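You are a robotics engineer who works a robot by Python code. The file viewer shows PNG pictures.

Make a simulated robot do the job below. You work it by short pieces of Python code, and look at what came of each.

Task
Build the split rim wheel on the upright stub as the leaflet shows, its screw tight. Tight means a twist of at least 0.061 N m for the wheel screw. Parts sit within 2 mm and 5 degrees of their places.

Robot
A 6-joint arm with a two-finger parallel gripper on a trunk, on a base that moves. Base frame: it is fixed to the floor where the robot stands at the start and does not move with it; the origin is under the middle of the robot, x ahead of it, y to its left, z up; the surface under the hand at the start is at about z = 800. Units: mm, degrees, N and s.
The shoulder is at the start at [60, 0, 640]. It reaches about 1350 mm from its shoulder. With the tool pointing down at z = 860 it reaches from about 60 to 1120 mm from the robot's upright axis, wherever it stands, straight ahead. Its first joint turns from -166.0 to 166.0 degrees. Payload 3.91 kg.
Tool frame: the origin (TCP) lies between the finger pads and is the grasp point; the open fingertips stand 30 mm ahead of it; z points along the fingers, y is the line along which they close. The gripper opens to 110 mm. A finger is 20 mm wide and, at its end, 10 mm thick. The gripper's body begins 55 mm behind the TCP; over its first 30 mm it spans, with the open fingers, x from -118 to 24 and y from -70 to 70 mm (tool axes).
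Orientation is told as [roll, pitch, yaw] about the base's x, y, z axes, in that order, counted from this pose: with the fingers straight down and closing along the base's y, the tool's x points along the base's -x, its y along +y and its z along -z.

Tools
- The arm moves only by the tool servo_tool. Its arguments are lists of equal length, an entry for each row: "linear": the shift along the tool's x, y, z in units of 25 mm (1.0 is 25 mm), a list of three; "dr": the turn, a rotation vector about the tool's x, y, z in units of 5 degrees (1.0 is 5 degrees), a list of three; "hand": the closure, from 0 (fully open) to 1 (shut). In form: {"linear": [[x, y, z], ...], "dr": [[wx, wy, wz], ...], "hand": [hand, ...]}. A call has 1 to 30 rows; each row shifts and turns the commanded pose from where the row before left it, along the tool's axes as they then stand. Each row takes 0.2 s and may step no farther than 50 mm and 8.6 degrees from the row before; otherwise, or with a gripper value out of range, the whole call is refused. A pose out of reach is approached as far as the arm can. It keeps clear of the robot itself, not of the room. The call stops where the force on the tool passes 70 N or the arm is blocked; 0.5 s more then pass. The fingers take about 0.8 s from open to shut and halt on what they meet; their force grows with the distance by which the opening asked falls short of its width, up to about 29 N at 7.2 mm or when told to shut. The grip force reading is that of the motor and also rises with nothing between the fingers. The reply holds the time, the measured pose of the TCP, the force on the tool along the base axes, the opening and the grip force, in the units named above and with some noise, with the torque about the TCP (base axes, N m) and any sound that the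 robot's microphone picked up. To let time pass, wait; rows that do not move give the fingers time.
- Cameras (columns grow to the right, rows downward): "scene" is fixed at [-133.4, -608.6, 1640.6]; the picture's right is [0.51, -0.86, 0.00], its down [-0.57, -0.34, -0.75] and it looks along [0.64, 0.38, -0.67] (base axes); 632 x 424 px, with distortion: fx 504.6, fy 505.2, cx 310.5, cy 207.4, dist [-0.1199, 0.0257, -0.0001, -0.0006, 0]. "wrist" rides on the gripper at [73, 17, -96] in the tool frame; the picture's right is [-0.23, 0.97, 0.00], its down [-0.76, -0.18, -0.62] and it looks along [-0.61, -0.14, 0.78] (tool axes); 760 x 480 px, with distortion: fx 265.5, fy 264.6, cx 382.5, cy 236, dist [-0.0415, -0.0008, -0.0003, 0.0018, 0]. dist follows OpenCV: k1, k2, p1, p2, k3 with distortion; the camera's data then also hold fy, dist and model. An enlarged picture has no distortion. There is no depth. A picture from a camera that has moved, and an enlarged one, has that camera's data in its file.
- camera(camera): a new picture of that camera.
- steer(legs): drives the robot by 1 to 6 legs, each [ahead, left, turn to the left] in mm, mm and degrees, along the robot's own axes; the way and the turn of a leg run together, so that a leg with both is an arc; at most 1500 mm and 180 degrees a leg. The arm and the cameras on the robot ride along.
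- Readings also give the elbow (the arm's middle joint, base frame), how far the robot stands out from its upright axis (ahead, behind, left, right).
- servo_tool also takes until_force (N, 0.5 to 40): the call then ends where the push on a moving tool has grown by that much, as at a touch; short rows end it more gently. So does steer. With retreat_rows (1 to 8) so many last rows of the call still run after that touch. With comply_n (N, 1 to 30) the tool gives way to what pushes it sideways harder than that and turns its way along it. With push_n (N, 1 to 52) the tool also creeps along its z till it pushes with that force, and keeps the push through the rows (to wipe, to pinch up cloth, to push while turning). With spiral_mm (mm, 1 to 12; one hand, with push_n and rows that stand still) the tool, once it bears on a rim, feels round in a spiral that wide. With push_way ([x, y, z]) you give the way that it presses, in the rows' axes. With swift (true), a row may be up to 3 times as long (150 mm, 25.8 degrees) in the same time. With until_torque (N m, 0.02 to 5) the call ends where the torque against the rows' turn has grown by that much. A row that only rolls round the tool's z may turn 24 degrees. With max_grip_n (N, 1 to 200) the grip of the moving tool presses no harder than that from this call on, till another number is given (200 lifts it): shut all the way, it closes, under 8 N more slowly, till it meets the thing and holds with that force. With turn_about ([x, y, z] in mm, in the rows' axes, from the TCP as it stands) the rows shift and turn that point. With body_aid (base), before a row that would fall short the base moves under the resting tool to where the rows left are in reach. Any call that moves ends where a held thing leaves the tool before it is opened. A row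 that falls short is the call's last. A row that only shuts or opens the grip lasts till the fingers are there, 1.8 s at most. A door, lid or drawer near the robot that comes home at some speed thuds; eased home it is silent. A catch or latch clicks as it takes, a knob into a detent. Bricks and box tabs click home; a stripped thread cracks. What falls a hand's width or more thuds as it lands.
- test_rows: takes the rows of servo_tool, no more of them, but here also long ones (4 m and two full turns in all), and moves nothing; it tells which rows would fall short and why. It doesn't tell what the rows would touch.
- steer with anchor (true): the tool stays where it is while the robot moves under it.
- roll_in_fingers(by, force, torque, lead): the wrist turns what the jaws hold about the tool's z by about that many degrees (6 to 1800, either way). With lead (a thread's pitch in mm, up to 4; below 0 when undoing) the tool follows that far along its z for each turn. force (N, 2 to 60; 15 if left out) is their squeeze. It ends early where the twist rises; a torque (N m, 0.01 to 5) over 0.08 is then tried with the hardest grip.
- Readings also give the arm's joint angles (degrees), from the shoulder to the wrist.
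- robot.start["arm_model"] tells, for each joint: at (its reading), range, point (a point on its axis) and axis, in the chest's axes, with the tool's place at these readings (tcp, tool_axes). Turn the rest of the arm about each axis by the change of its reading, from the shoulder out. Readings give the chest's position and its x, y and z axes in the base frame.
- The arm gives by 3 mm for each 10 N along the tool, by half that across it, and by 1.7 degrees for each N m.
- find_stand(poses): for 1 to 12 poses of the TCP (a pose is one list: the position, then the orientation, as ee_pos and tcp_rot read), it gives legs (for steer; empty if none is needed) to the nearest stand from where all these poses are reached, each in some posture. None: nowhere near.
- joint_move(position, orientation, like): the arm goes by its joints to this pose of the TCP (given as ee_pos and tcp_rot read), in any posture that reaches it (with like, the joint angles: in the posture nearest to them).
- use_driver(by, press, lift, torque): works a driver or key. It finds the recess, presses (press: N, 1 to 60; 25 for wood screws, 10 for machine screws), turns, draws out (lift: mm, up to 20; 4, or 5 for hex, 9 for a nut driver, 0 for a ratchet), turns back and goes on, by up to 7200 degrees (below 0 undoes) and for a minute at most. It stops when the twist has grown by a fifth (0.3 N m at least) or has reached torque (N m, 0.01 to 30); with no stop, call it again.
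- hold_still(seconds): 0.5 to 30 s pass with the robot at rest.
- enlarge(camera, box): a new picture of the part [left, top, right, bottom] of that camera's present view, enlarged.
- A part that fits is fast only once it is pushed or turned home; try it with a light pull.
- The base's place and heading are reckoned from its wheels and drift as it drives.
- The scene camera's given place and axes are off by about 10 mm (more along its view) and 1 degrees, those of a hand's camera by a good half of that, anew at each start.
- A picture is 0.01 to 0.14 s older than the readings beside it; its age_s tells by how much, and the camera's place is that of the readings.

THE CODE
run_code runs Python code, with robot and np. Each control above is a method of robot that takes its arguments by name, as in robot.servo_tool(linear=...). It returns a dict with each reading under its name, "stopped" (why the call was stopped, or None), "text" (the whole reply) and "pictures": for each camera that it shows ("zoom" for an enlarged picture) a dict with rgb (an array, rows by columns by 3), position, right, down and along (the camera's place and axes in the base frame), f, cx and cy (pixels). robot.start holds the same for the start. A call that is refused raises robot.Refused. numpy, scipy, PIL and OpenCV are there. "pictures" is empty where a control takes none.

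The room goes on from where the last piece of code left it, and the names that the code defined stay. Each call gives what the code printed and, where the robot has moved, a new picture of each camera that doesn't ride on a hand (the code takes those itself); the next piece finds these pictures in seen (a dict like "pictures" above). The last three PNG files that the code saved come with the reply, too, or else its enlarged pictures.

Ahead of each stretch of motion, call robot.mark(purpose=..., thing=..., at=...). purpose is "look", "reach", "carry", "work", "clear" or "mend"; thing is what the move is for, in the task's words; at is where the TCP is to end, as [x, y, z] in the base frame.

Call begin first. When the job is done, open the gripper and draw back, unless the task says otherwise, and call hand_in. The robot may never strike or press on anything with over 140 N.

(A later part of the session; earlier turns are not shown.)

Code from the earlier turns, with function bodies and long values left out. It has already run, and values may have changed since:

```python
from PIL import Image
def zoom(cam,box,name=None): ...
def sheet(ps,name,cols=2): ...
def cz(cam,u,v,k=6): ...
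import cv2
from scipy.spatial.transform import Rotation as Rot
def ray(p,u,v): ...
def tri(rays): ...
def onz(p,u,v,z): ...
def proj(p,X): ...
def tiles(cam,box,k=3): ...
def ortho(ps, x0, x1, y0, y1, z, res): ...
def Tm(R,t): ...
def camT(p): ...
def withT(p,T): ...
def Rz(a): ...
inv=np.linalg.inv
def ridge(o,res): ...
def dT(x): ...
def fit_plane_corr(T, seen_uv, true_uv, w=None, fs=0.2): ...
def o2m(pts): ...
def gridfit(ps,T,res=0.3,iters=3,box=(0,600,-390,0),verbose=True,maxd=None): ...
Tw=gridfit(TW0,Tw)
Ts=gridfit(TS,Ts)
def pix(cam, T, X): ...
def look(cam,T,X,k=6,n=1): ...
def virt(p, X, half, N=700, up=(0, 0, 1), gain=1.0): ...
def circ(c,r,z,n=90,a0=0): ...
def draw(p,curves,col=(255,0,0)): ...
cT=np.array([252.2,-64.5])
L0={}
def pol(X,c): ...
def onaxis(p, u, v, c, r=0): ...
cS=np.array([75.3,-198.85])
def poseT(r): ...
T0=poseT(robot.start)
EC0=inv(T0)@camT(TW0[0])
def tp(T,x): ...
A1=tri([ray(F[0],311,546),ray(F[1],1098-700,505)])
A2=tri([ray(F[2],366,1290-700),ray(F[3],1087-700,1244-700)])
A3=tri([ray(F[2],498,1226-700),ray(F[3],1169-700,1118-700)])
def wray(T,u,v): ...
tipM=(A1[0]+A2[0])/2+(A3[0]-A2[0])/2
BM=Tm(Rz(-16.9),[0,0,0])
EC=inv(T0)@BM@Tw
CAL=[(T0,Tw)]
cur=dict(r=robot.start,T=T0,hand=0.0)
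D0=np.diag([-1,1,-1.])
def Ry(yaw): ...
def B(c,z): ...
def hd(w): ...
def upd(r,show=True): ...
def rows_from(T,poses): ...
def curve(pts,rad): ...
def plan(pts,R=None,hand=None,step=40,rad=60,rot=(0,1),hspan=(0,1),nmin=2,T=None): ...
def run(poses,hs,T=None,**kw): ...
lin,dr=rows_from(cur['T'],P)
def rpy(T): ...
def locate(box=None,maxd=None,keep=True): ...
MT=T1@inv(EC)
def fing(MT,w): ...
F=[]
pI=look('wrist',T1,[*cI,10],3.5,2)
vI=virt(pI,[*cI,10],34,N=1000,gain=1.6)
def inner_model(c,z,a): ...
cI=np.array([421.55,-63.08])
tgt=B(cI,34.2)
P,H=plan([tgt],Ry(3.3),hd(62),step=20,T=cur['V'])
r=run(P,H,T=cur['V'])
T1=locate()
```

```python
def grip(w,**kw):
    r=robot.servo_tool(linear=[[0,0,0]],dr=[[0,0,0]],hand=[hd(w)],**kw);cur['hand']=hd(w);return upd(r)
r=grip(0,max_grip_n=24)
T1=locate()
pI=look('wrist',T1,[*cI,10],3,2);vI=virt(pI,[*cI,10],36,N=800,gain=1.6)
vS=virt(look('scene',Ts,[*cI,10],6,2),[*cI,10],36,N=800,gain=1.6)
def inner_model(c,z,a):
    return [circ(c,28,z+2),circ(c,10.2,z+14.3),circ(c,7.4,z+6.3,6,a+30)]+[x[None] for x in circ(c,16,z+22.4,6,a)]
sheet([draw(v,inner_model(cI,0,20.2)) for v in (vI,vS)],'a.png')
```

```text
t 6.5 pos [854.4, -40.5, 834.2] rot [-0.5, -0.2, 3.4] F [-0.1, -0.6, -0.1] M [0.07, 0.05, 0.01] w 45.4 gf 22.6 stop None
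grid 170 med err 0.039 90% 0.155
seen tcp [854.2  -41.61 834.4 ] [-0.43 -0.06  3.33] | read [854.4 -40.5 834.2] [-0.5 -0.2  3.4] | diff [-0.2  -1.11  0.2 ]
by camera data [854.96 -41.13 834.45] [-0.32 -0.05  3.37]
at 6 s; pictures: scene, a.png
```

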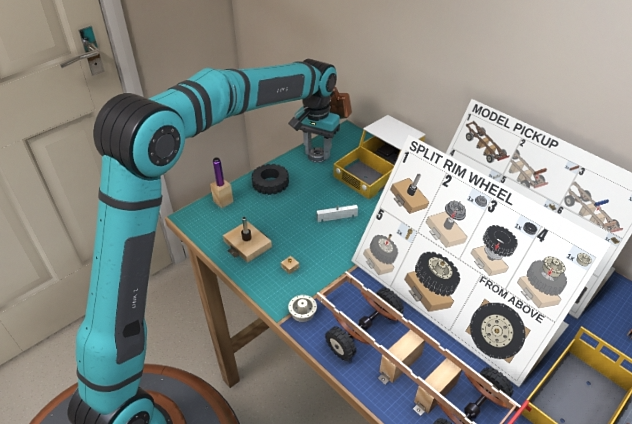

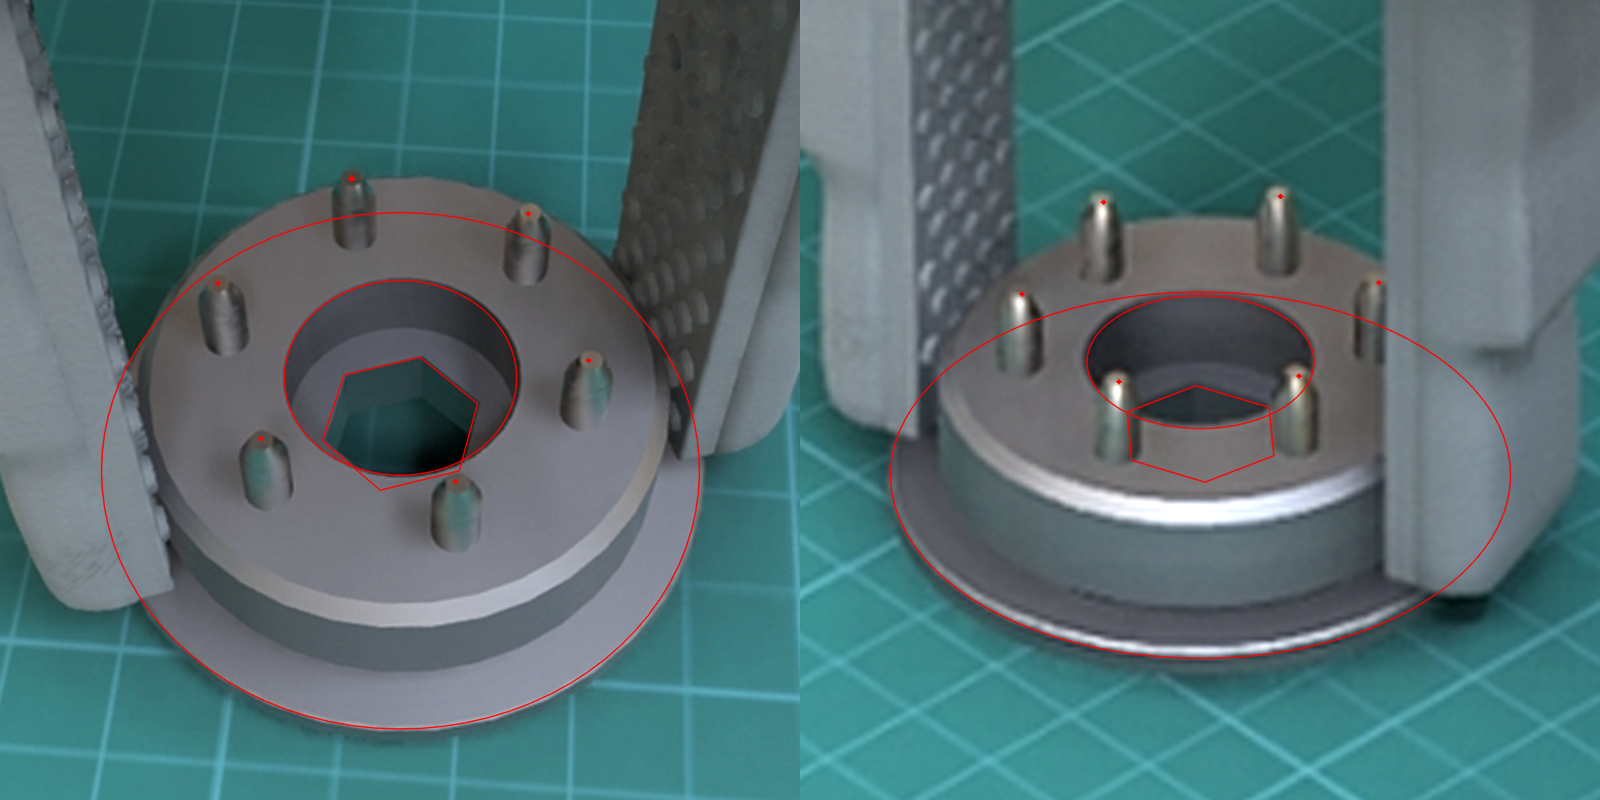

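```python
MT=T1@inv(EC)
G=inv(MT)@Tm(Rz(20.2),[*cI,0]);print(G[:3,3])
def tool_for(G,c,z,a): return BM@Tm(Rz(a),[c[0],c[1],z])@inv(G)
Tt=tool_for(G,cS,82+8,30)
robot.mark(purpose='carry',thing='inner rim half onto the stub',at=tool_for(G,cS,39.5,30)[:3,3].tolist())
p0=cur['V'][:3,3];tgt=Tt[:3,3]
P,H=plan([p0+[0,0,95],tgt+[0,0,35],tgt],Tt[:3,:3],rad=70,rot=(0.15,0.85),T=cur['V'])
print(len(P),tgt,rpy(Tt));print(np.array([p[:3,3] for p in P]))
r=run(P,H,T=cur['V'])
T1=locate()
MT=T1@inv(EC);O=MT@G;print('rim',O[:3,3],Rot.from_matrix(O[:3,:3]).as_euler('xyz',degrees=True),cS)
def xf(T,cs): return [c@T[:3,:3].T+T[:3,3] for c in cs]
def stub_model(): return [circ(cS,3.9,82),circ(cS,2.5,82),circ(cS,11,39.5),circ(cS,6.9,39.5,6,0)]
def both(X,half,curves,gain=1.3,name='a.png',kw=2.5,N=800):
    a=virt(look('wrist',cur['W'],X,kw,2),X,half,N=N,gain=gain);b=virt(look('scene',Ts,X,6,2),X,half,N=N,gain=gain)
    sheet([draw(v,curves) for v in (a,b)],name);return a,b
a,b=both([*cS,80],52,xf(O,inner_model([0,0],0,0))+stub_model(),kw=2.2)
```

```text
[-0.2   0.11 34.23]
16 [483.41 -70.9  924.4 ] [-0.43 -0.06 13.13]
[[854.2  -41.61 839.2 ]
 [854.2  -41.61 853.62]
 [853.21 -41.69 877.61]
 [841.39 -42.62 908.71]
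 [810.3  -45.08 930.12]
 [772.53 -48.06 936.  ]
 [734.32 -51.08 939.09]
 [696.11 -54.1  942.19]
 [657.9  -57.12 945.28]
 [619.69 -60.14 948.37]
 [581.49 -63.15 951.46]
 [543.26 -66.17 954.37]
 [509.85 -68.81 952.6 ]
 [488.64 -70.49 942.33]
 [483.49 -70.9  929.2 ]
 [483.41 -70.9  924.4 ]]
t 10.0 pos [483.1, -70.7, 922.6] rot [-0.5, 0.0, 13.1] F [0.1, -0.3, -0.2] M [0.03, -0.02, 0.02] w 45.4 gf 22.5 stop None
grid 592 med err 0.048 90% 0.156
seen tcp [483.24 -72.27 922.88] [-0.4   0.16 13.21] | read [483.1 -70.7 922.6] [-0.5  0.  13.1] | diff [ 0.14 -1.57  0.28]
by camera data [483.69 -72.44 923.63] [-0.37  0.06 13.18]
rim [  75.41 -200.26   88.48] [ 0.03  0.22 30.08] [  75.3  -198.85]
at 10 s; pictures: scene, a.png
```

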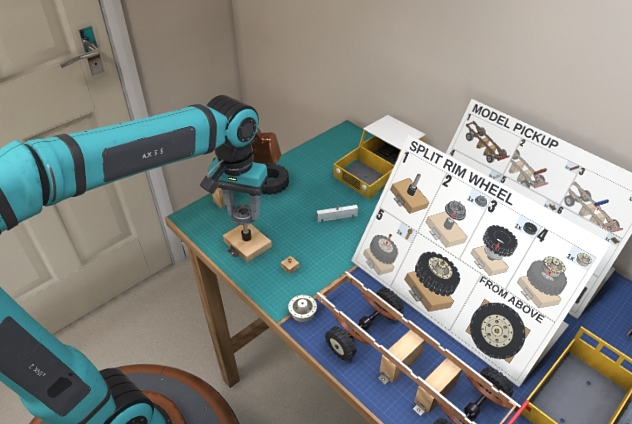

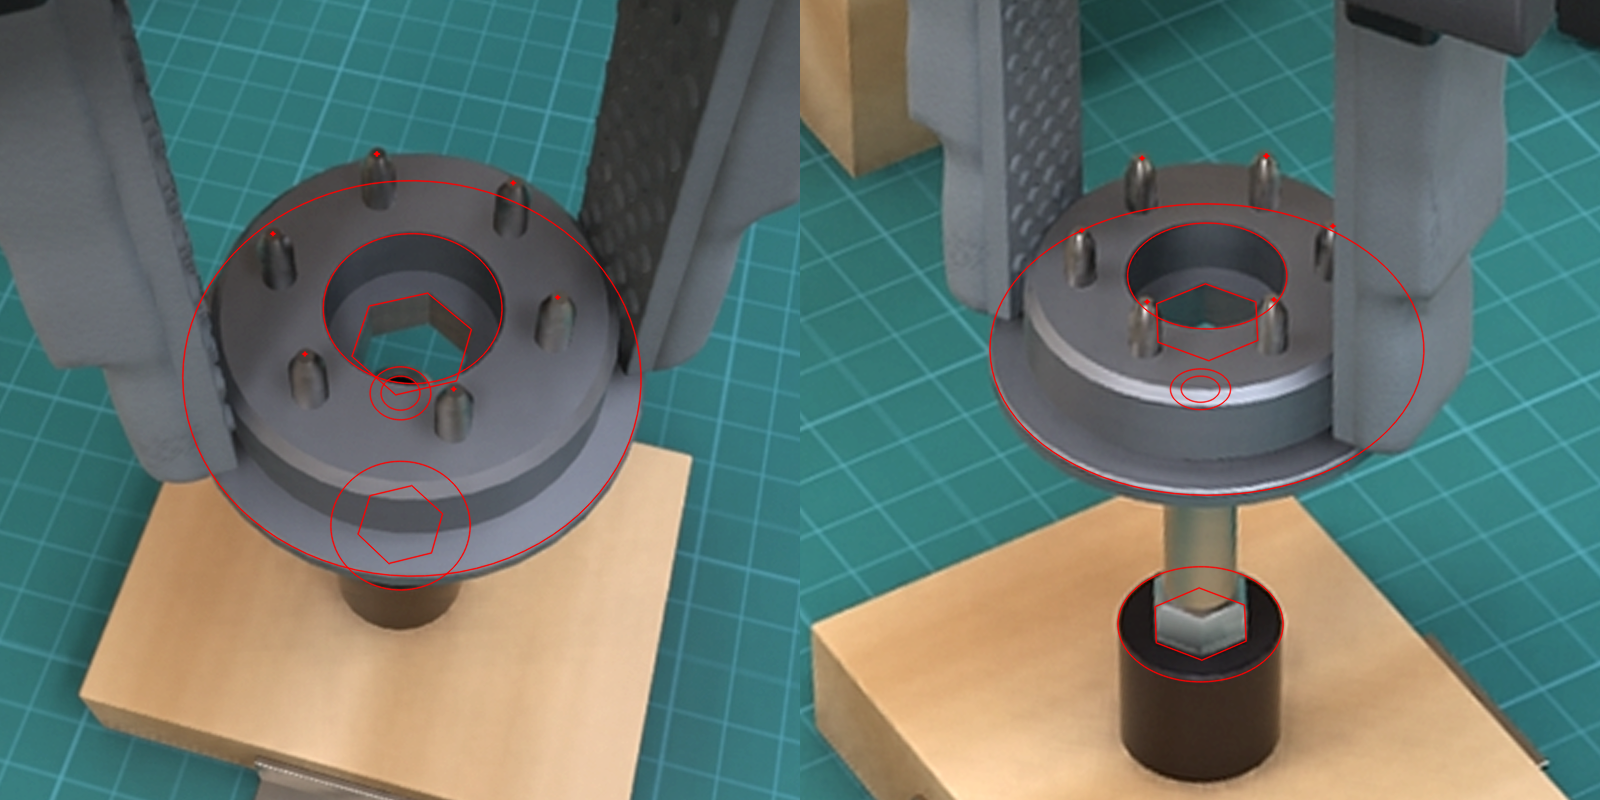

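```python
zs=[86.5,84,80,75,70,65,60,55,51,48,45.5,43,41,39.5,38.3]
P=[tool_for(G,cS,z,30) for z in zs]
r=run(P,[1.0]*len(P),T=cur['V'],until_force=6);print(r['text'])
T1=locate()
MT=T1@inv(EC);O=MT@G;print('rim',O[:3,3],Rot.from_matrix(O[:3,:3]).as_euler('xyz',degrees=True),cS)
a,b=both([*cS,55],45,xf(O,inner_model([0,0],0,0))+stub_model(),kw=2.2)
```

```text
t 13.2 pos [484.6, -70.0, 872.8] rot [-0.2, -0.5, 13.3] F [-1.0, 1.4, 1.4] M [0.07, 0.04, -0.01] w 45.4 gf 22.7 stop None
t: 13.2
ee_pos: [484.6, -70.0, 872.8]
tcp_rot: [-0.2, -0.5, 13.3]
contact_force: [-1.0, 1.4, 1.4]
torque: [0.07, 0.04, -0.01]
grip_width: 45.4
grasp_force: 22.7
joint angles: [9.5, -14.4, 0.0, 124.6, 0.0, 69.3, -22.7]
elbow: [-40.9, 17.4, 1227.4]
joints allow a turn about the tool's z of: [190.0, -150.0]
robot x, y, heading: [-2.0, 1.4, -0.2]
stands out: [614.0, 305.0, 305.0, 305.0]
chest position: [59.7, -0.3, 640.7]
chest axes: [[1.0, 0.0001, -0.0016], [-0.0001, 1.0, 0.0], [0.0016, 0.0, 1.0]]
grid 462 med err 0.05 90% 0.15
seen tcp [484.22 -71.03 874.34] [-0.13 -0.2  13.2 ] | read [484.6 -70.  872.8] [-0.2 -0.5 13.3] | diff [-0.38 -1.03  1.54]
by camera data [485.37 -70.72 874.33] [-0.08 -0.25 13.27]
rim [  76.09 -198.54   39.95] [ 0.3  -0.14 30.08] [  75.3  -198.85]
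at 13 s; pictures: scene, a.png
```

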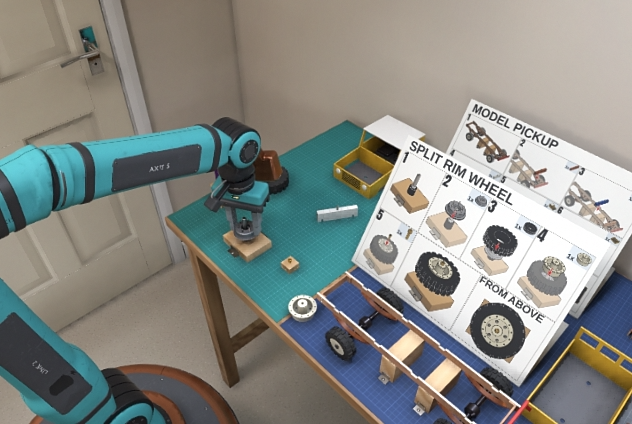

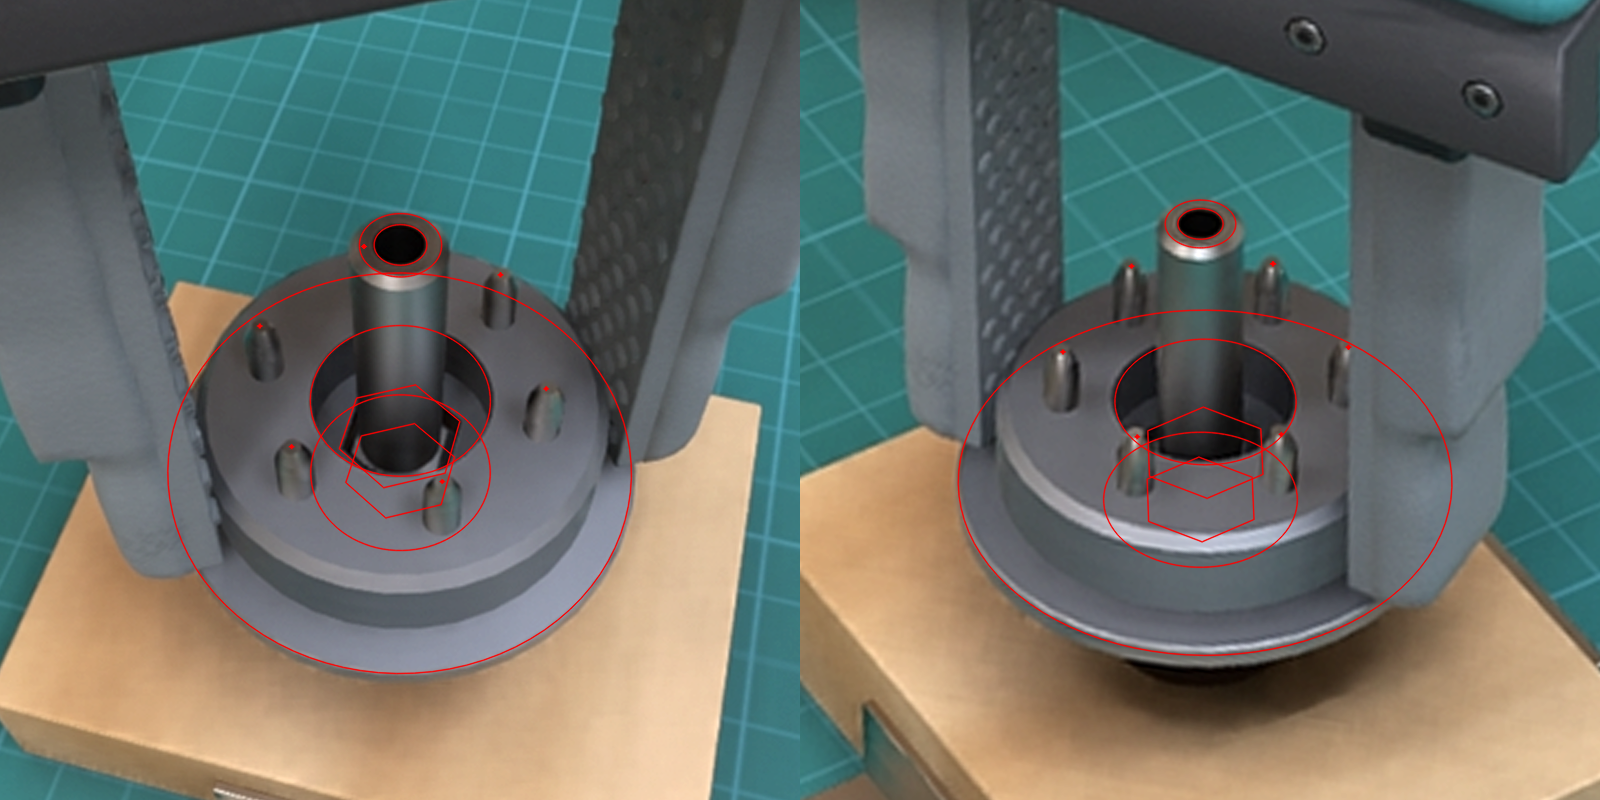

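```python
robot.mark(purpose='work',thing='inner rim half, pressed home',at=tool_for(G,cS,39.5,30)[:3,3].tolist())
r=upd(robot.servo_tool(linear=[[0,0,1.5/25]]*2,dr=[[0,0,0]]*2,hand=[1,1],until_force=12));print(r['text'])
T1=locate()
MT=T1@inv(EC);O=MT@G;print('rim',O[:3,3],Rot.from_matrix(O[:3,:3]).as_euler('xyz',degrees=True),cS)
a,b=both([*cS,55],45,xf(O,inner_model([0,0],0,0))+stub_model(),kw=2.2)
# tyre
vt=[virt(L0['tyre'][0],[*cT,15],55,N=800,gain=2.2),virt(L0['tyre'][1],[*cT,15],55,N=800,gain=2.2)]
def tyre_model(c,z): return [circ(c,23.5,z+29.5),circ(c,23.5,z),circ(c,47,z+26),circ(c,47,z+3)]
sheet([draw(v,tyre_model(cT,0)) for v in vt],'b.png')
```

```text
t 13.8 pos [484.6, -70.0, 872.8] rot [-0.2, -0.6, 13.3] F [-0.7, 2.3, 10.5] M [0.09, 0.05, 0.02] w 45.4 gf 22.5 stop None
t: 13.8
ee_pos: [484.6, -70.0, 872.8]
tcp_rot: [-0.2, -0.6, 13.3]
contact_force: [-0.7, 2.3, 10.5]
torque: [0.09, 0.05, 0.02]
grip_width: 45.4
grasp_force: 22.5
joint angles: [9.5, -14.4, 0.0, 124.6, 0.0, 69.2, -22.7]
elbow: [-40.9, 17.4, 1227.4]
joints allow a turn about the tool's z of: [190.0, -150.0]
robot x, y, heading: [-2.0, 1.4, -0.2]
stands out: [614.0, 305.0, 305.0, 305.0]
chest position: [59.6, -0.2, 640.7]
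chest axes: [[1.0, 0.0, -0.0013], [-0.0001, 1.0, -0.0001], [0.0013, 0.0001, 1.0]]
grid 460 med err 0.05 90% 0.148
seen tcp [484.16 -71.08 874.22] [-0.1  -0.31 13.2 ] | read [484.6 -70.  872.8] [-0.2 -0.6 13.3] | diff [-0.44 -1.08  1.42]
by camera data [485.38 -70.76 874.31] [-0.05 -0.32 13.27]
rim [  76.1  -198.56   39.83] [ 0.33 -0.25 30.08] [  75.3  -198.85]
at 14 s; pictures: scene, a.png, b.png
```

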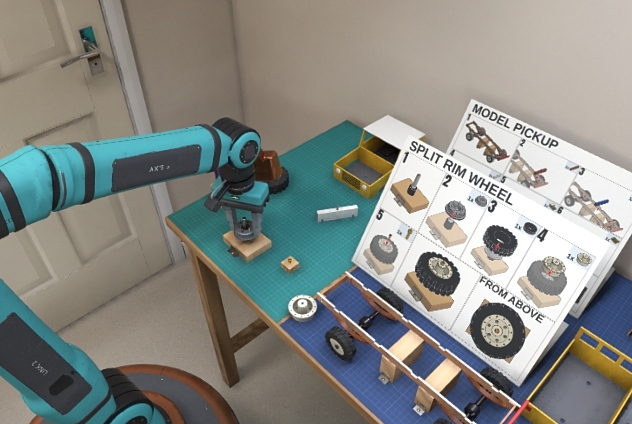

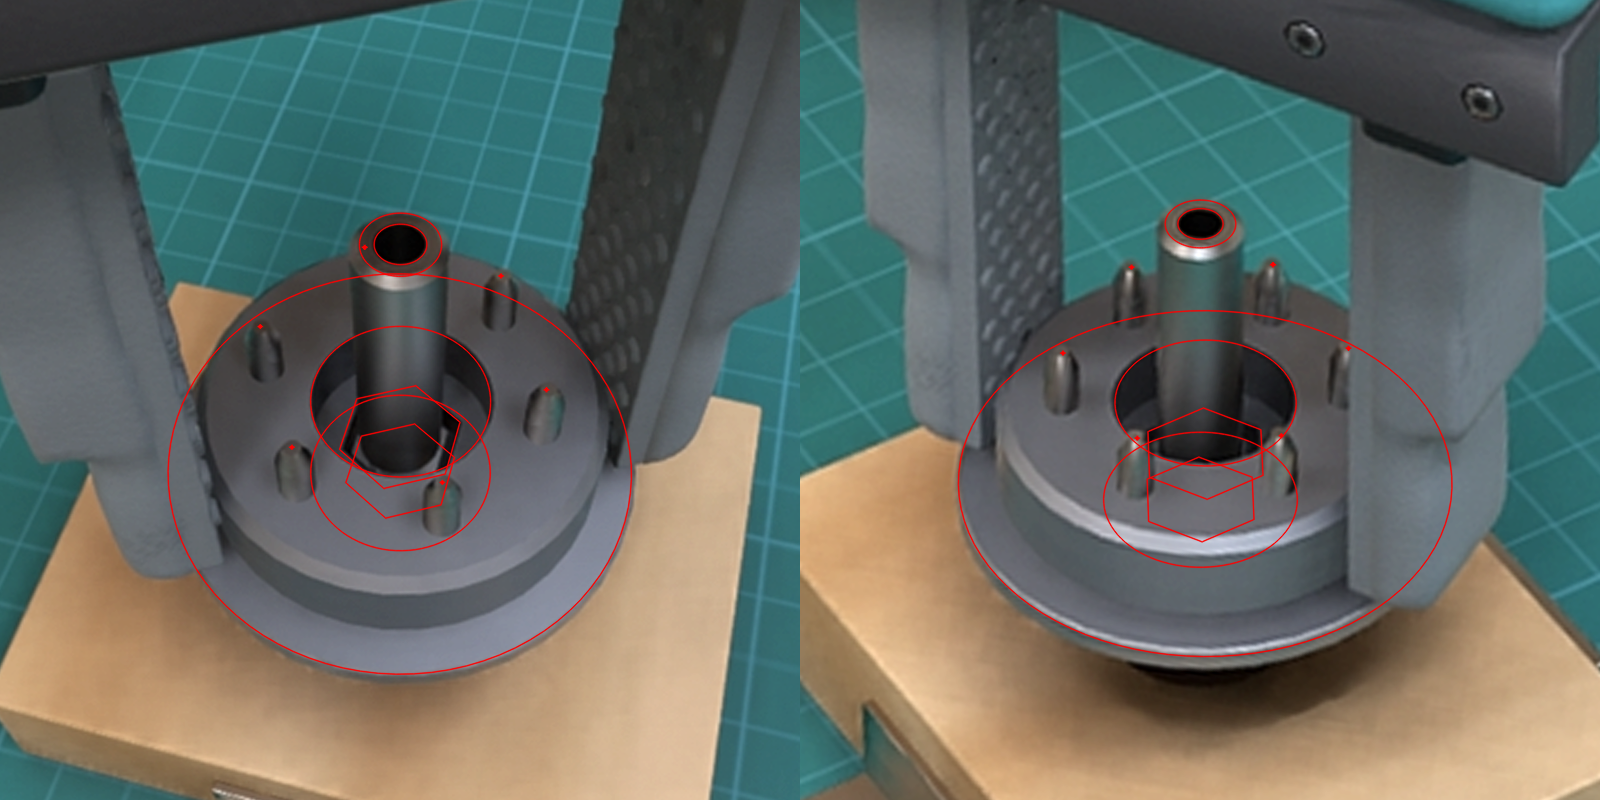

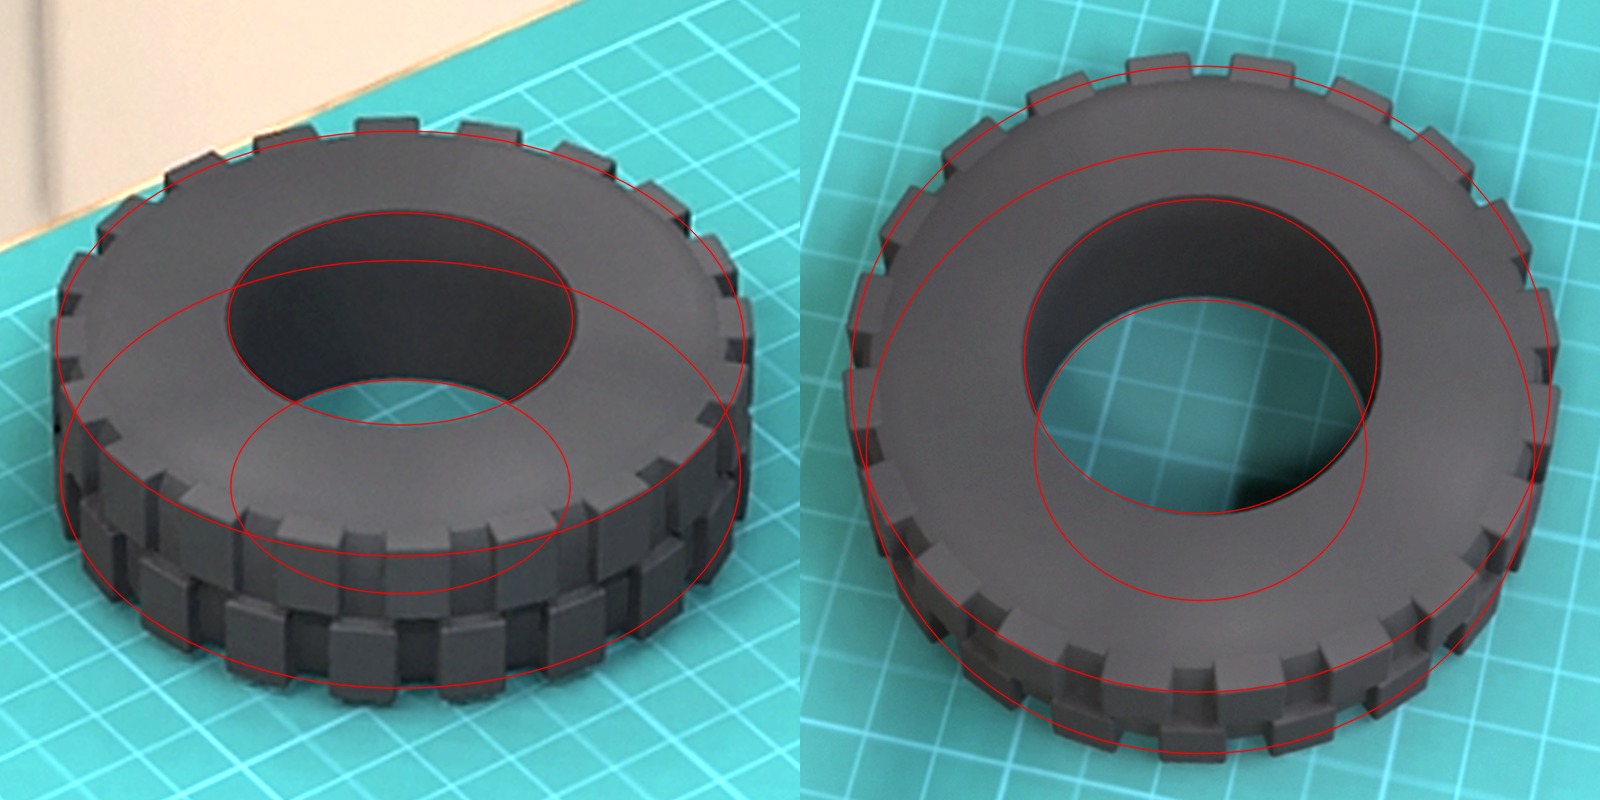

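```python
Hm=cv2.getPerspectiveTransform(np.float32([(230,447),(507,633),(385,823),(122,630)]),np.float32([(35,45),(35,-45),(-35,-45),(-35,45)]))
def hp(p): return cv2.perspectiveTransform(np.float32([[p]]),Hm).ravel()
c=hp((305,631));print(c)
print('holes',[pol(hp(p),c) for p in [(304,577),(353,611),(354,666),(307,686),(260,652),(258,598)]])
gaps=[(240,484),(286,476),(336,484),(382,507),(421,543),(451,589),(466,639),(465,689),(447,733),(416,767),(374,786),(327,788),(279,775),(235,748),(198,711),(171,668),(156,623),(156,578),(172,538),(201,506)]
g=[pol(hp(p),c) for p in gaps];print([ (a,round(b%18,1)) for a,b in g])
cT=np.array([252.35,-64.65])
g=[pol(onz(vt[1],u-800,v,28),cT) for u,v in [(1193,668),(1301,654),(1397,608),(1472,539),(1088,650),(994,601),(1210,76),(1109,92),(1310,95)]];print([(a,round(b%18,1)) for a,b in g])
```

```text
[-0.08  0.3 ]
holes [(16.1, 29.7), (16.19, -30.6), (16.26, -90.5), (16.34, -149.3), (15.86, 151.5), (15.87, 90.0)]
[(45.66, 17.7), (45.97, 17.7), (46.09, 17.4), (45.93, 17.8), (45.55, 0.0), (45.64, 17.5), (45.82, 17.5), (46.11, 17.4), (46.21, 17.3), (46.64, 17.5), (46.63, 17.9), (46.0, 0.7), (45.21, 0.9), (44.26, 0.6), (43.93, 17.7), (44.44, 17.0), (45.51, 17.2), (46.06, 17.8), (45.78, 0.2), (45.44, 0.1)]
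[(44.64, 11.7), (44.58, 11.7), (44.25, 11.9), (44.21, 12.0), (44.6, 12.0), (44.37, 11.9), (43.97, 11.5), (43.31, 12.4), (43.58, 10.7)]
at 14 s; pictures: none, as the robot has not moved
```

```python
def cmdT():
    T=cur['V'].copy();F=np.array(cur['r']['contact_force']);T[:3,3]-=F*[0.15,0.15,0.3];return T
Tc=cmdT()
Ta=cur['V'].copy();Ta[:3,3]+=BM[:3,:3]@[-0.7,-0.35,-0.2]
robot.mark(purpose='clear',thing='inner rim half',at=(Ta[:3,3]+[0,0,45]).tolist())
r=run([Ta,Ta],[1.0,hd(66)],T=Tc)
tgt=B(cT,34+38)
robot.mark(purpose='reach',thing='tyre',at=B(cT,34).tolist())
P,H=plan([Ta[:3,3]+[0,0,65],tgt+[0,0,45],tgt],Ry(12.9),0.0,rad=50,hspan=(0,0.6),T=Ta)
print(np.array([p[:3,3] for p in P]))
r=run(P,H,T=Ta)
T1=locate()
def tyre_model(c,z): return [circ(c,23.9,z+29.7),circ(c,23.9,z),circ(c,48,z+27.5)]
a,b=both([*cT,15],62,tyre_model(cT,0),gain=2,kw=2)
v=virt(look('scene',Ts,[*cS,55],6,3),[*cS,55],36,N=800,gain=1.4)
Image.fromarray(draw(v,inner_model(cS,39.8,30)+stub_model()[:2])).save('b.png')
```

```text
t 14.7 pos [482.7, -71.7, 873.4] rot [-0.2, -0.5, 13.3] F [0.7, -0.6, -1.3] M [-0.01, 0.01, -0.02] w 66.4 gf 0.0 stop None
[[483.39 -71.21 880.58]
 [483.7  -71.1  900.25]
 [497.48 -66.   928.25]
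 [530.22 -53.9  934.12]
 [563.9  -41.45 930.59]
 [597.59 -28.99 927.06]
 [631.27 -16.54 923.54]
 [664.59  -4.22 917.83]
 [687.87   4.39 897.74]
 [692.03   5.92 878.73]
 [692.1    5.95 872.17]]
t 17.3 pos [692.2, 6.1, 870.2] rot [-0.3, 0.2, 12.8] F [0.4, -0.2, 0.7] M [0.0, 0.01, 0.01] w 110.0 gf 0.0 stop None
grid 408 med err 0.046 90% 0.148
seen tcp [691.7    5.12 870.58] [-0.25  0.2  12.83] | read [692.2   6.1 870.2] [-0.3  0.2 12.8] | diff [-0.5  -0.98  0.38]
by camera data [692.05   5.5  869.14] [-0.18  0.16 12.85]
at 17 s; pictures: scene, a.png, b.png
```

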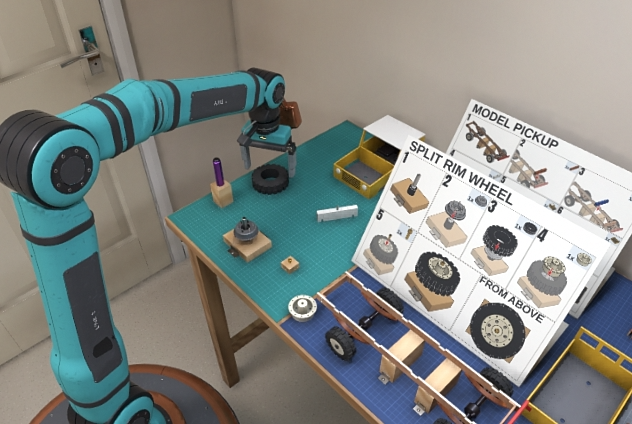

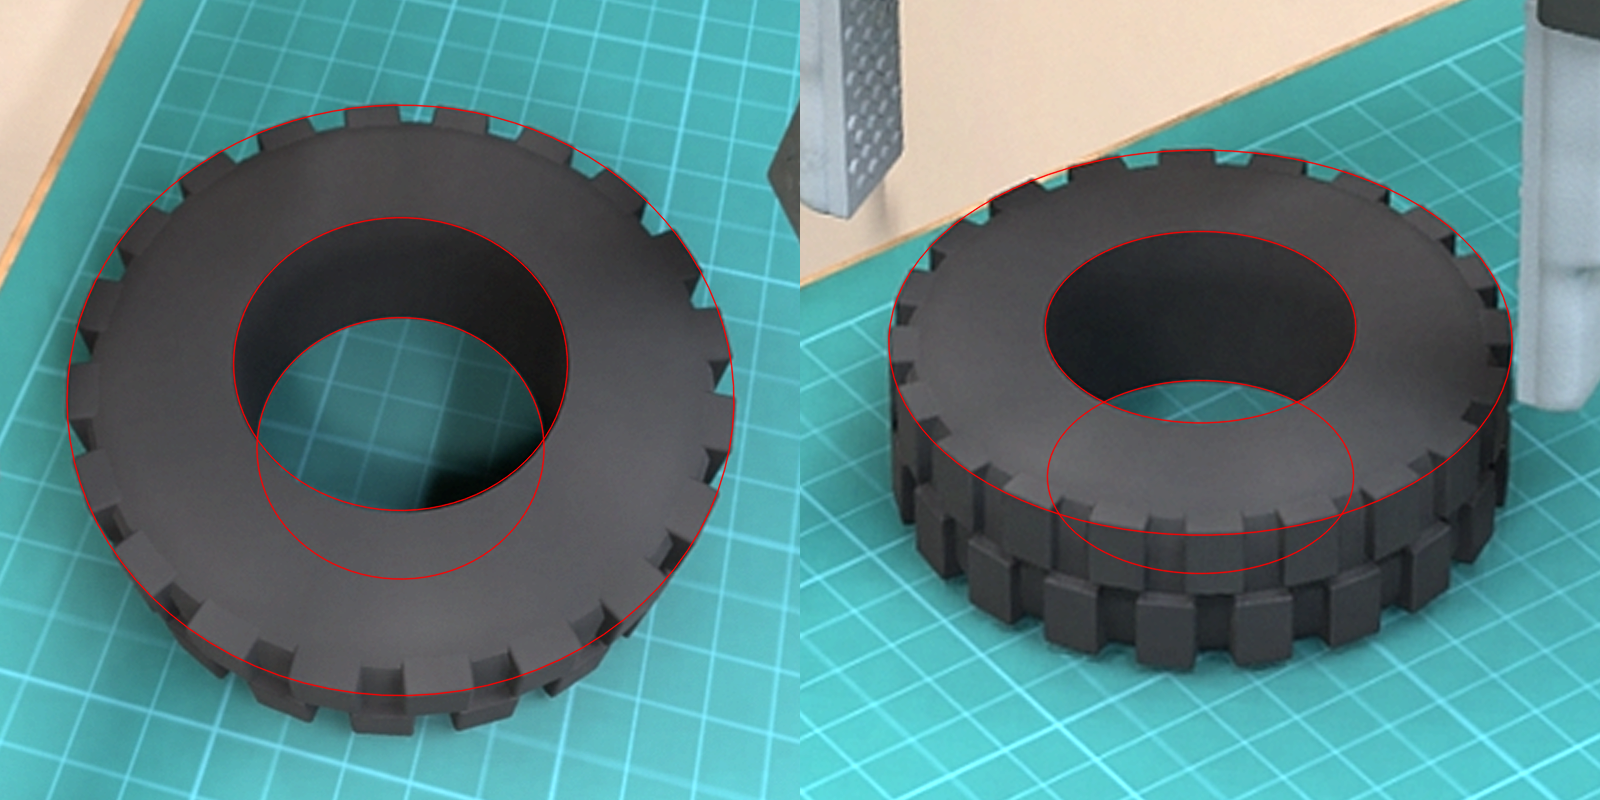

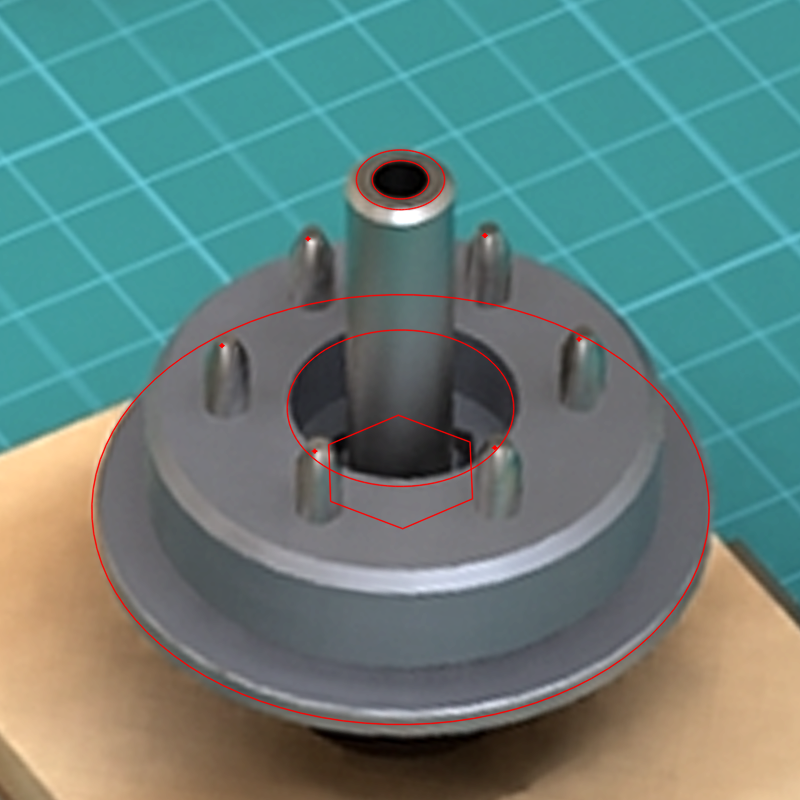

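```python
tgt=B(cT,35)
P,H=plan([tgt],Ry(12.9),0.0,step=20,T=cur['V'])
r=run(P+[P[-1]],H+[0.0],T=cur['V'])
r=grip(0,max_grip_n=22)
T1=locate()
a,b=both([*cT,15],62,tyre_model(cT,0),gain=2,kw=1.7)
print(tgt)
```

```text
t 18.6 pos [692.4, 7.1, 836.8] rot [-0.2, -0.4, 12.8] F [0.3, 0.0, 0.5] M [0.03, 0.0, -0.02] w 110.0 gf 0.0 stop None
t 19.7 pos [692.5, 7.0, 836.4] rot [-0.2, -0.2, 12.7] F [-0.2, -0.2, 0.7] M [0.03, -0.06, 0.02] w 95.0 gf 19.9 stop None
grid 276 med err 0.043 90% 0.146
seen tcp [692.15   6.38 836.29] [-0.1  -0.12 12.76] | read [692.5   7.  836.4] [-0.2 -0.2 12.7] | diff [-0.35 -0.62 -0.11]
by camera data [693.25   6.1  836.78] [-0.03 -0.06 12.75]
[692.1    5.95 835.17]
at 20 s; pictures: scene, a.png
```

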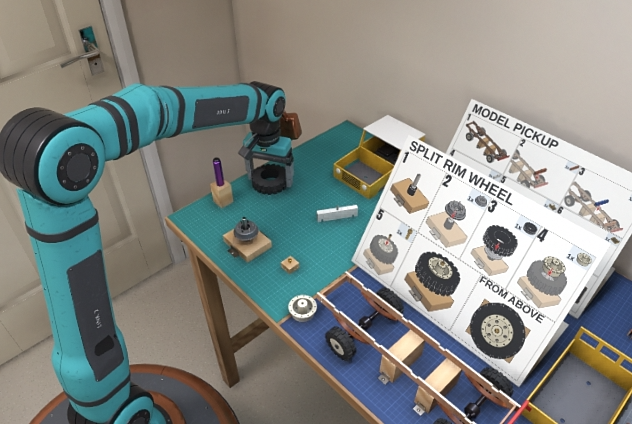

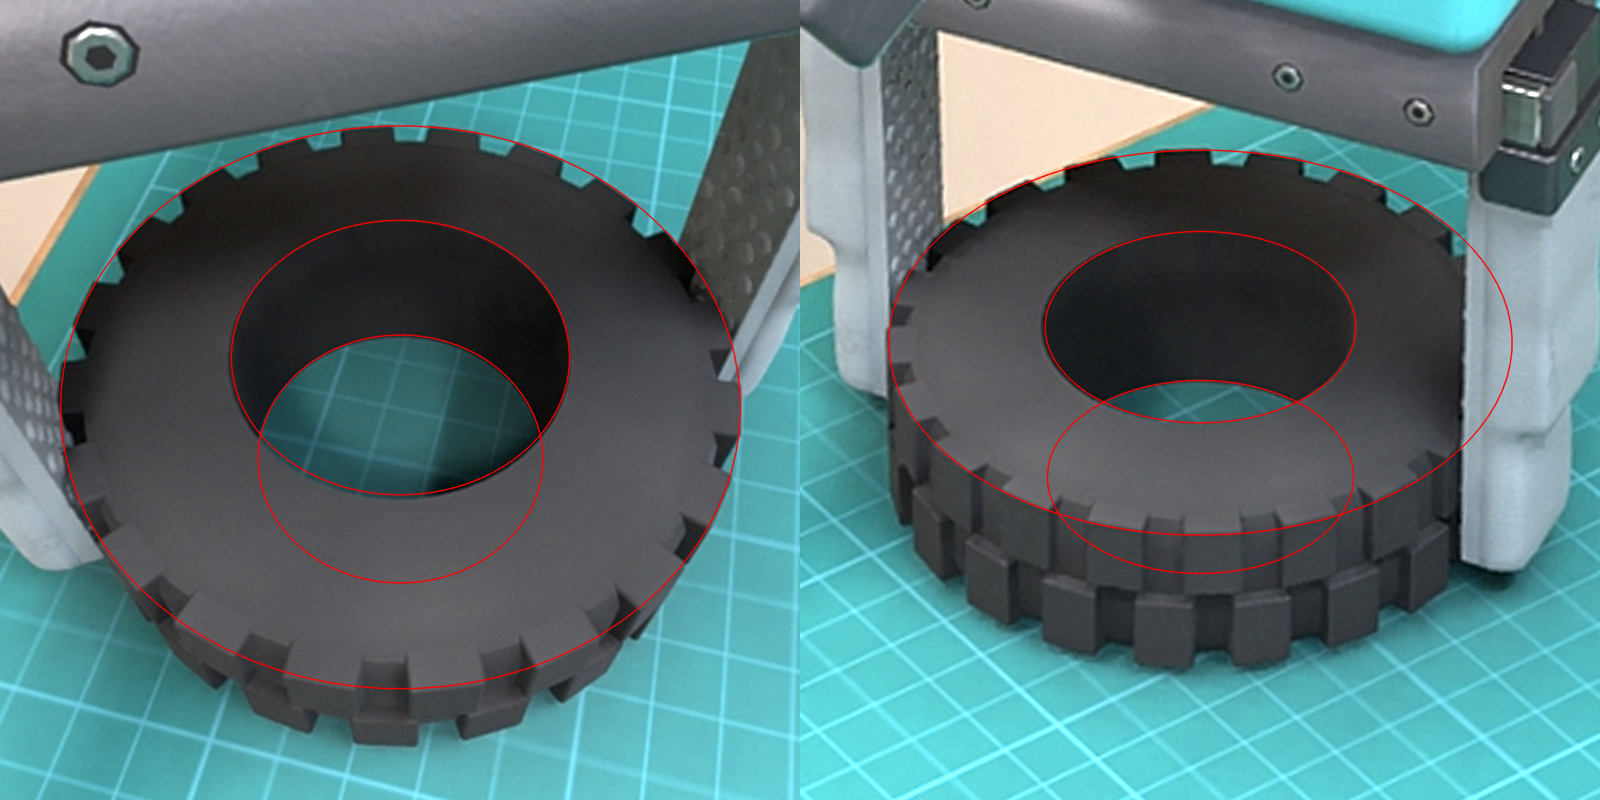

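```python
MT=T1@inv(EC)
G=inv(MT)@Tm(Rz(11.8),[252.1,-64.4,0]);print(G[:3,3])
cR=cS+[0.6,0.2]
Tt=tool_for(G,cR,61,18)
robot.mark(purpose='carry',thing='tyre onto the inner rim half',at=tool_for(G,cR,42,18)[:3,3].tolist())
p0=cur['V'][:3,3];tgt=Tt[:3,3]
P,H=plan([p0+[0,-8,104],tgt+[0,0,46],tgt],Tt[:3,:3],rad=48,step=32,rot=(0.2,0.8),T=cur['V'])
print(len(P),tgt,rpy(Tt));print(np.array([(inv(BM)@p@G)[:3,3] for p in P])-[*cS,0])
```

```text
[ 0.32 -0.   36.12]
15 [484.52 -70.83 897.29] [-0.1  -0.12 18.96]
[[176.89 134.16   3.95]
 [177.15 133.29  15.8 ]
 [177.6  131.83  35.56]
 [177.95 129.62  63.19]
 [170.39 121.83  90.34]
 [149.8  106.08 103.58]
 [125.65  88.87 104.9 ]
 [101.41  71.68 105.31]
 [ 77.18  54.5  105.71]
 [ 52.94  37.31 106.12]
 [ 28.73  20.14 105.55]
 [  8.53   5.82  94.28]
 [  1.46   0.81  76.78]
 [  0.6    0.2   64.96]
 [  0.6    0.2   61.  ]]
at 20 s; pictures: none, as the robot has not moved
```

```python
r=run(P,H,T=cur['V'])
T1=locate()
def where():
    O=cur['W']@inv(EC)@G;print('held',O[:3,3],Rot.from_matrix(O[:3,:3]).as_euler('xyz',degrees=True),'off stub',O[:2,3]-cS);return O
O=where()
a,b=both([*cS,75],62,xf(O,tyre_model([0,0],0))+stub_model()[:2]+inner_model(cR,39.8,30)[3:],gain=1.8,kw=1.7)
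```

```text
t 23.1 pos [483.7, -71.4, 897.1] rot [0.0, -0.2, 18.9] F [0.4, 0.3, 0.1] M [-0.02, -0.02, -0.02] w 95.0 gf 19.8 stop None
grid 419 med err 0.046 90% 0.148
seen tcp [485.06 -71.8  897.3 ] [ 0.04 -0.06 18.97] | read [483.7 -71.4 897.1] [-0.  -0.2 18.9] | diff [ 1.36 -0.4   0.2 ]
by camera data [485.91 -70.67 896.68] [ 0.11 -0.1  18.95]
held [  76.61 -199.38   61.02] [ 0.12  0.11 18.01] off stub [ 1.31 -0.53]
at 23 s; pictures: scene, a.png
```

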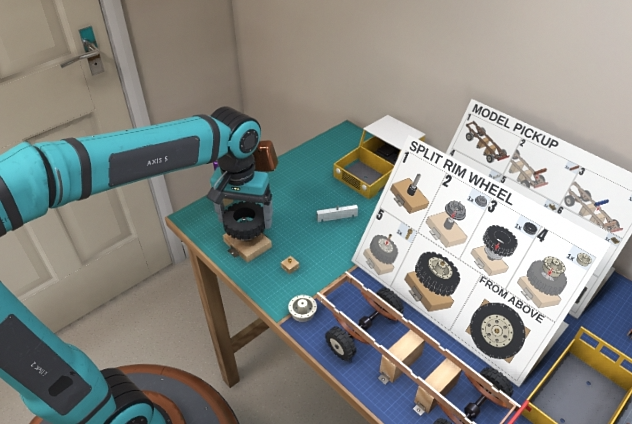

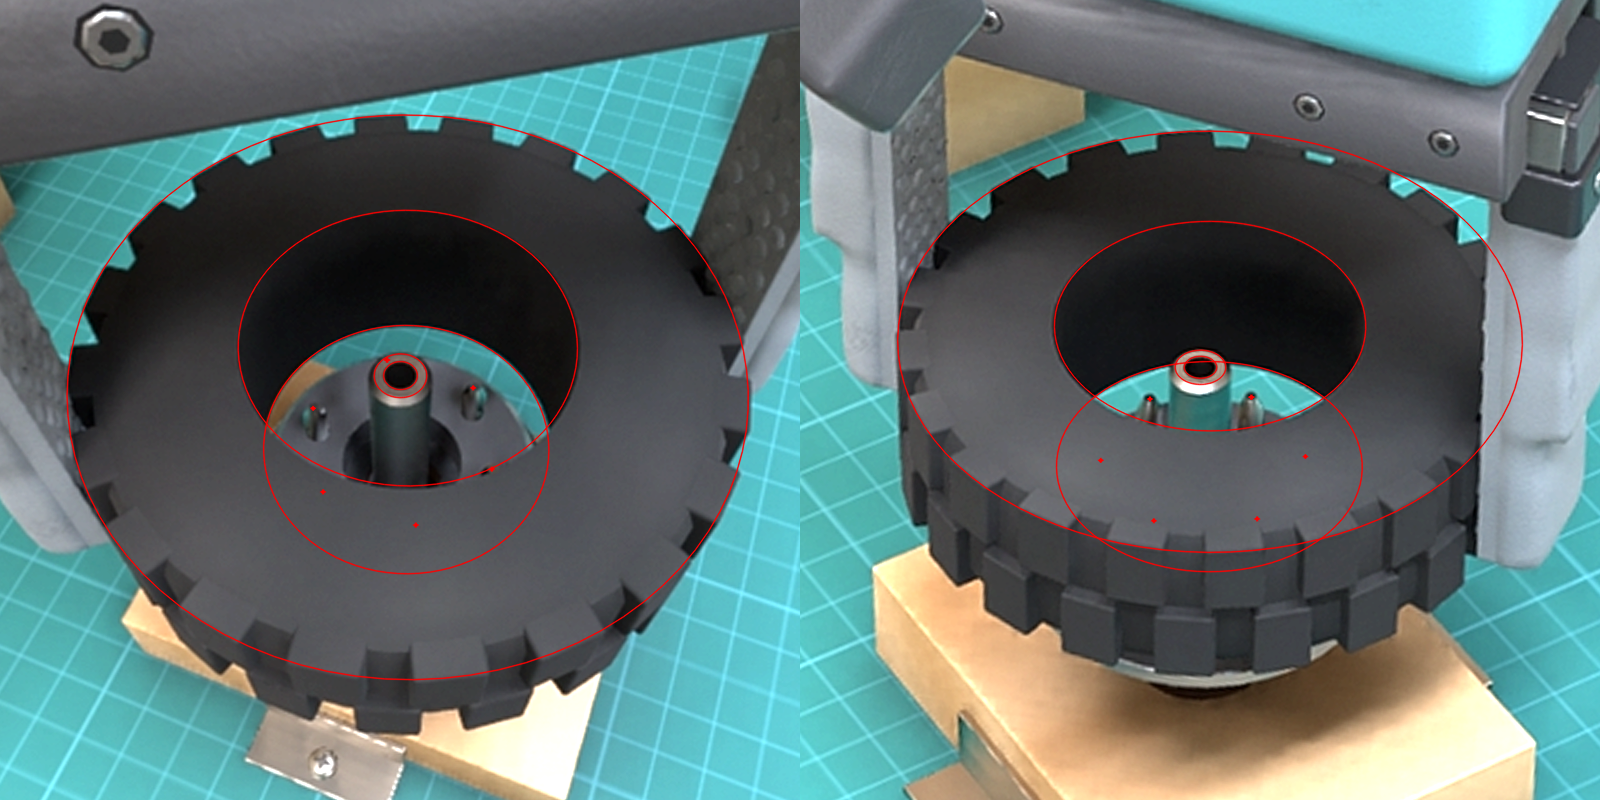

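```python
c=cS+[0.2,0.1]
zs=[59,56.5,54,51.5,49,46.5,44,42,40.5,39.3]
P=[tool_for(G,c,z,18) for z in zs]
r=run(P,[1.0]*len(P),T=cur['V'],until_force=10);print(r['text'])
T1=locate();O=where()
a,b=both([*cS,60],62,xf(O,tyre_model([0,0],0))+stub_model()[:2]+inner_model(cS,39.8,30)[3:],gain=1.8,kw=1.7)
```

```text
t 25.9 pos [484.3, -70.8, 879.2] rot [0.1, -0.2, 18.9] F [-0.1, 0.9, 0.3] M [0.03, -0.04, 0.03] w 95.0 gf 19.2 stop stopped in row 10: the force on the tool changed by as much as was asked; the commanded pose now lies on the row's line, as far along as the tool got
t: 25.9
ee_pos: [484.3, -70.8, 879.2]
tcp_rot: [0.1, -0.2, 18.9]
contact_force: [-0.1, 0.9, 0.3]
torque: [0.03, -0.04, 0.03]
grip_width: 95.0
grasp_force: 19.2
joint angles: [9.5, -14.4, 0.0, 124.1, 0.1, 70.0, -28.5]
elbow: [-40.7, 21.3, 1227.3]
joints allow a turn about the tool's z of: [200.0, -140.0]
robot x, y, heading: [-2.0, 1.4, -0.2]
stands out: [617.0, 305.0, 305.0, 305.0]
chest position: [61.0, -0.2, 639.0]
chest axes: [[1.0, 0.0, -0.0017], [0.0, 1.0, 0.0001], [0.0017, -0.0001, 1.0]]
stopped in row 10: the force on the tool changed by as much as was asked; the commanded pose now lies on the row's line, as far along as the tool got
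grid 375 med err 0.046 90% 0.15
seen tcp [484.65 -70.83 879.13] [ 0.08 -0.09 18.99] | read [484.3 -70.8 879.2] [ 0.1 -0.2 18.9] | diff [ 0.35 -0.03 -0.07]
by camera data [486.01 -71.47 879.72] [ 0.2  -0.07 19.  ]
held [  75.94 -198.53   42.84] [ 0.16  0.09 18.03] off stub [0.64 0.32]
at 26 s; pictures: scene, a.png
```

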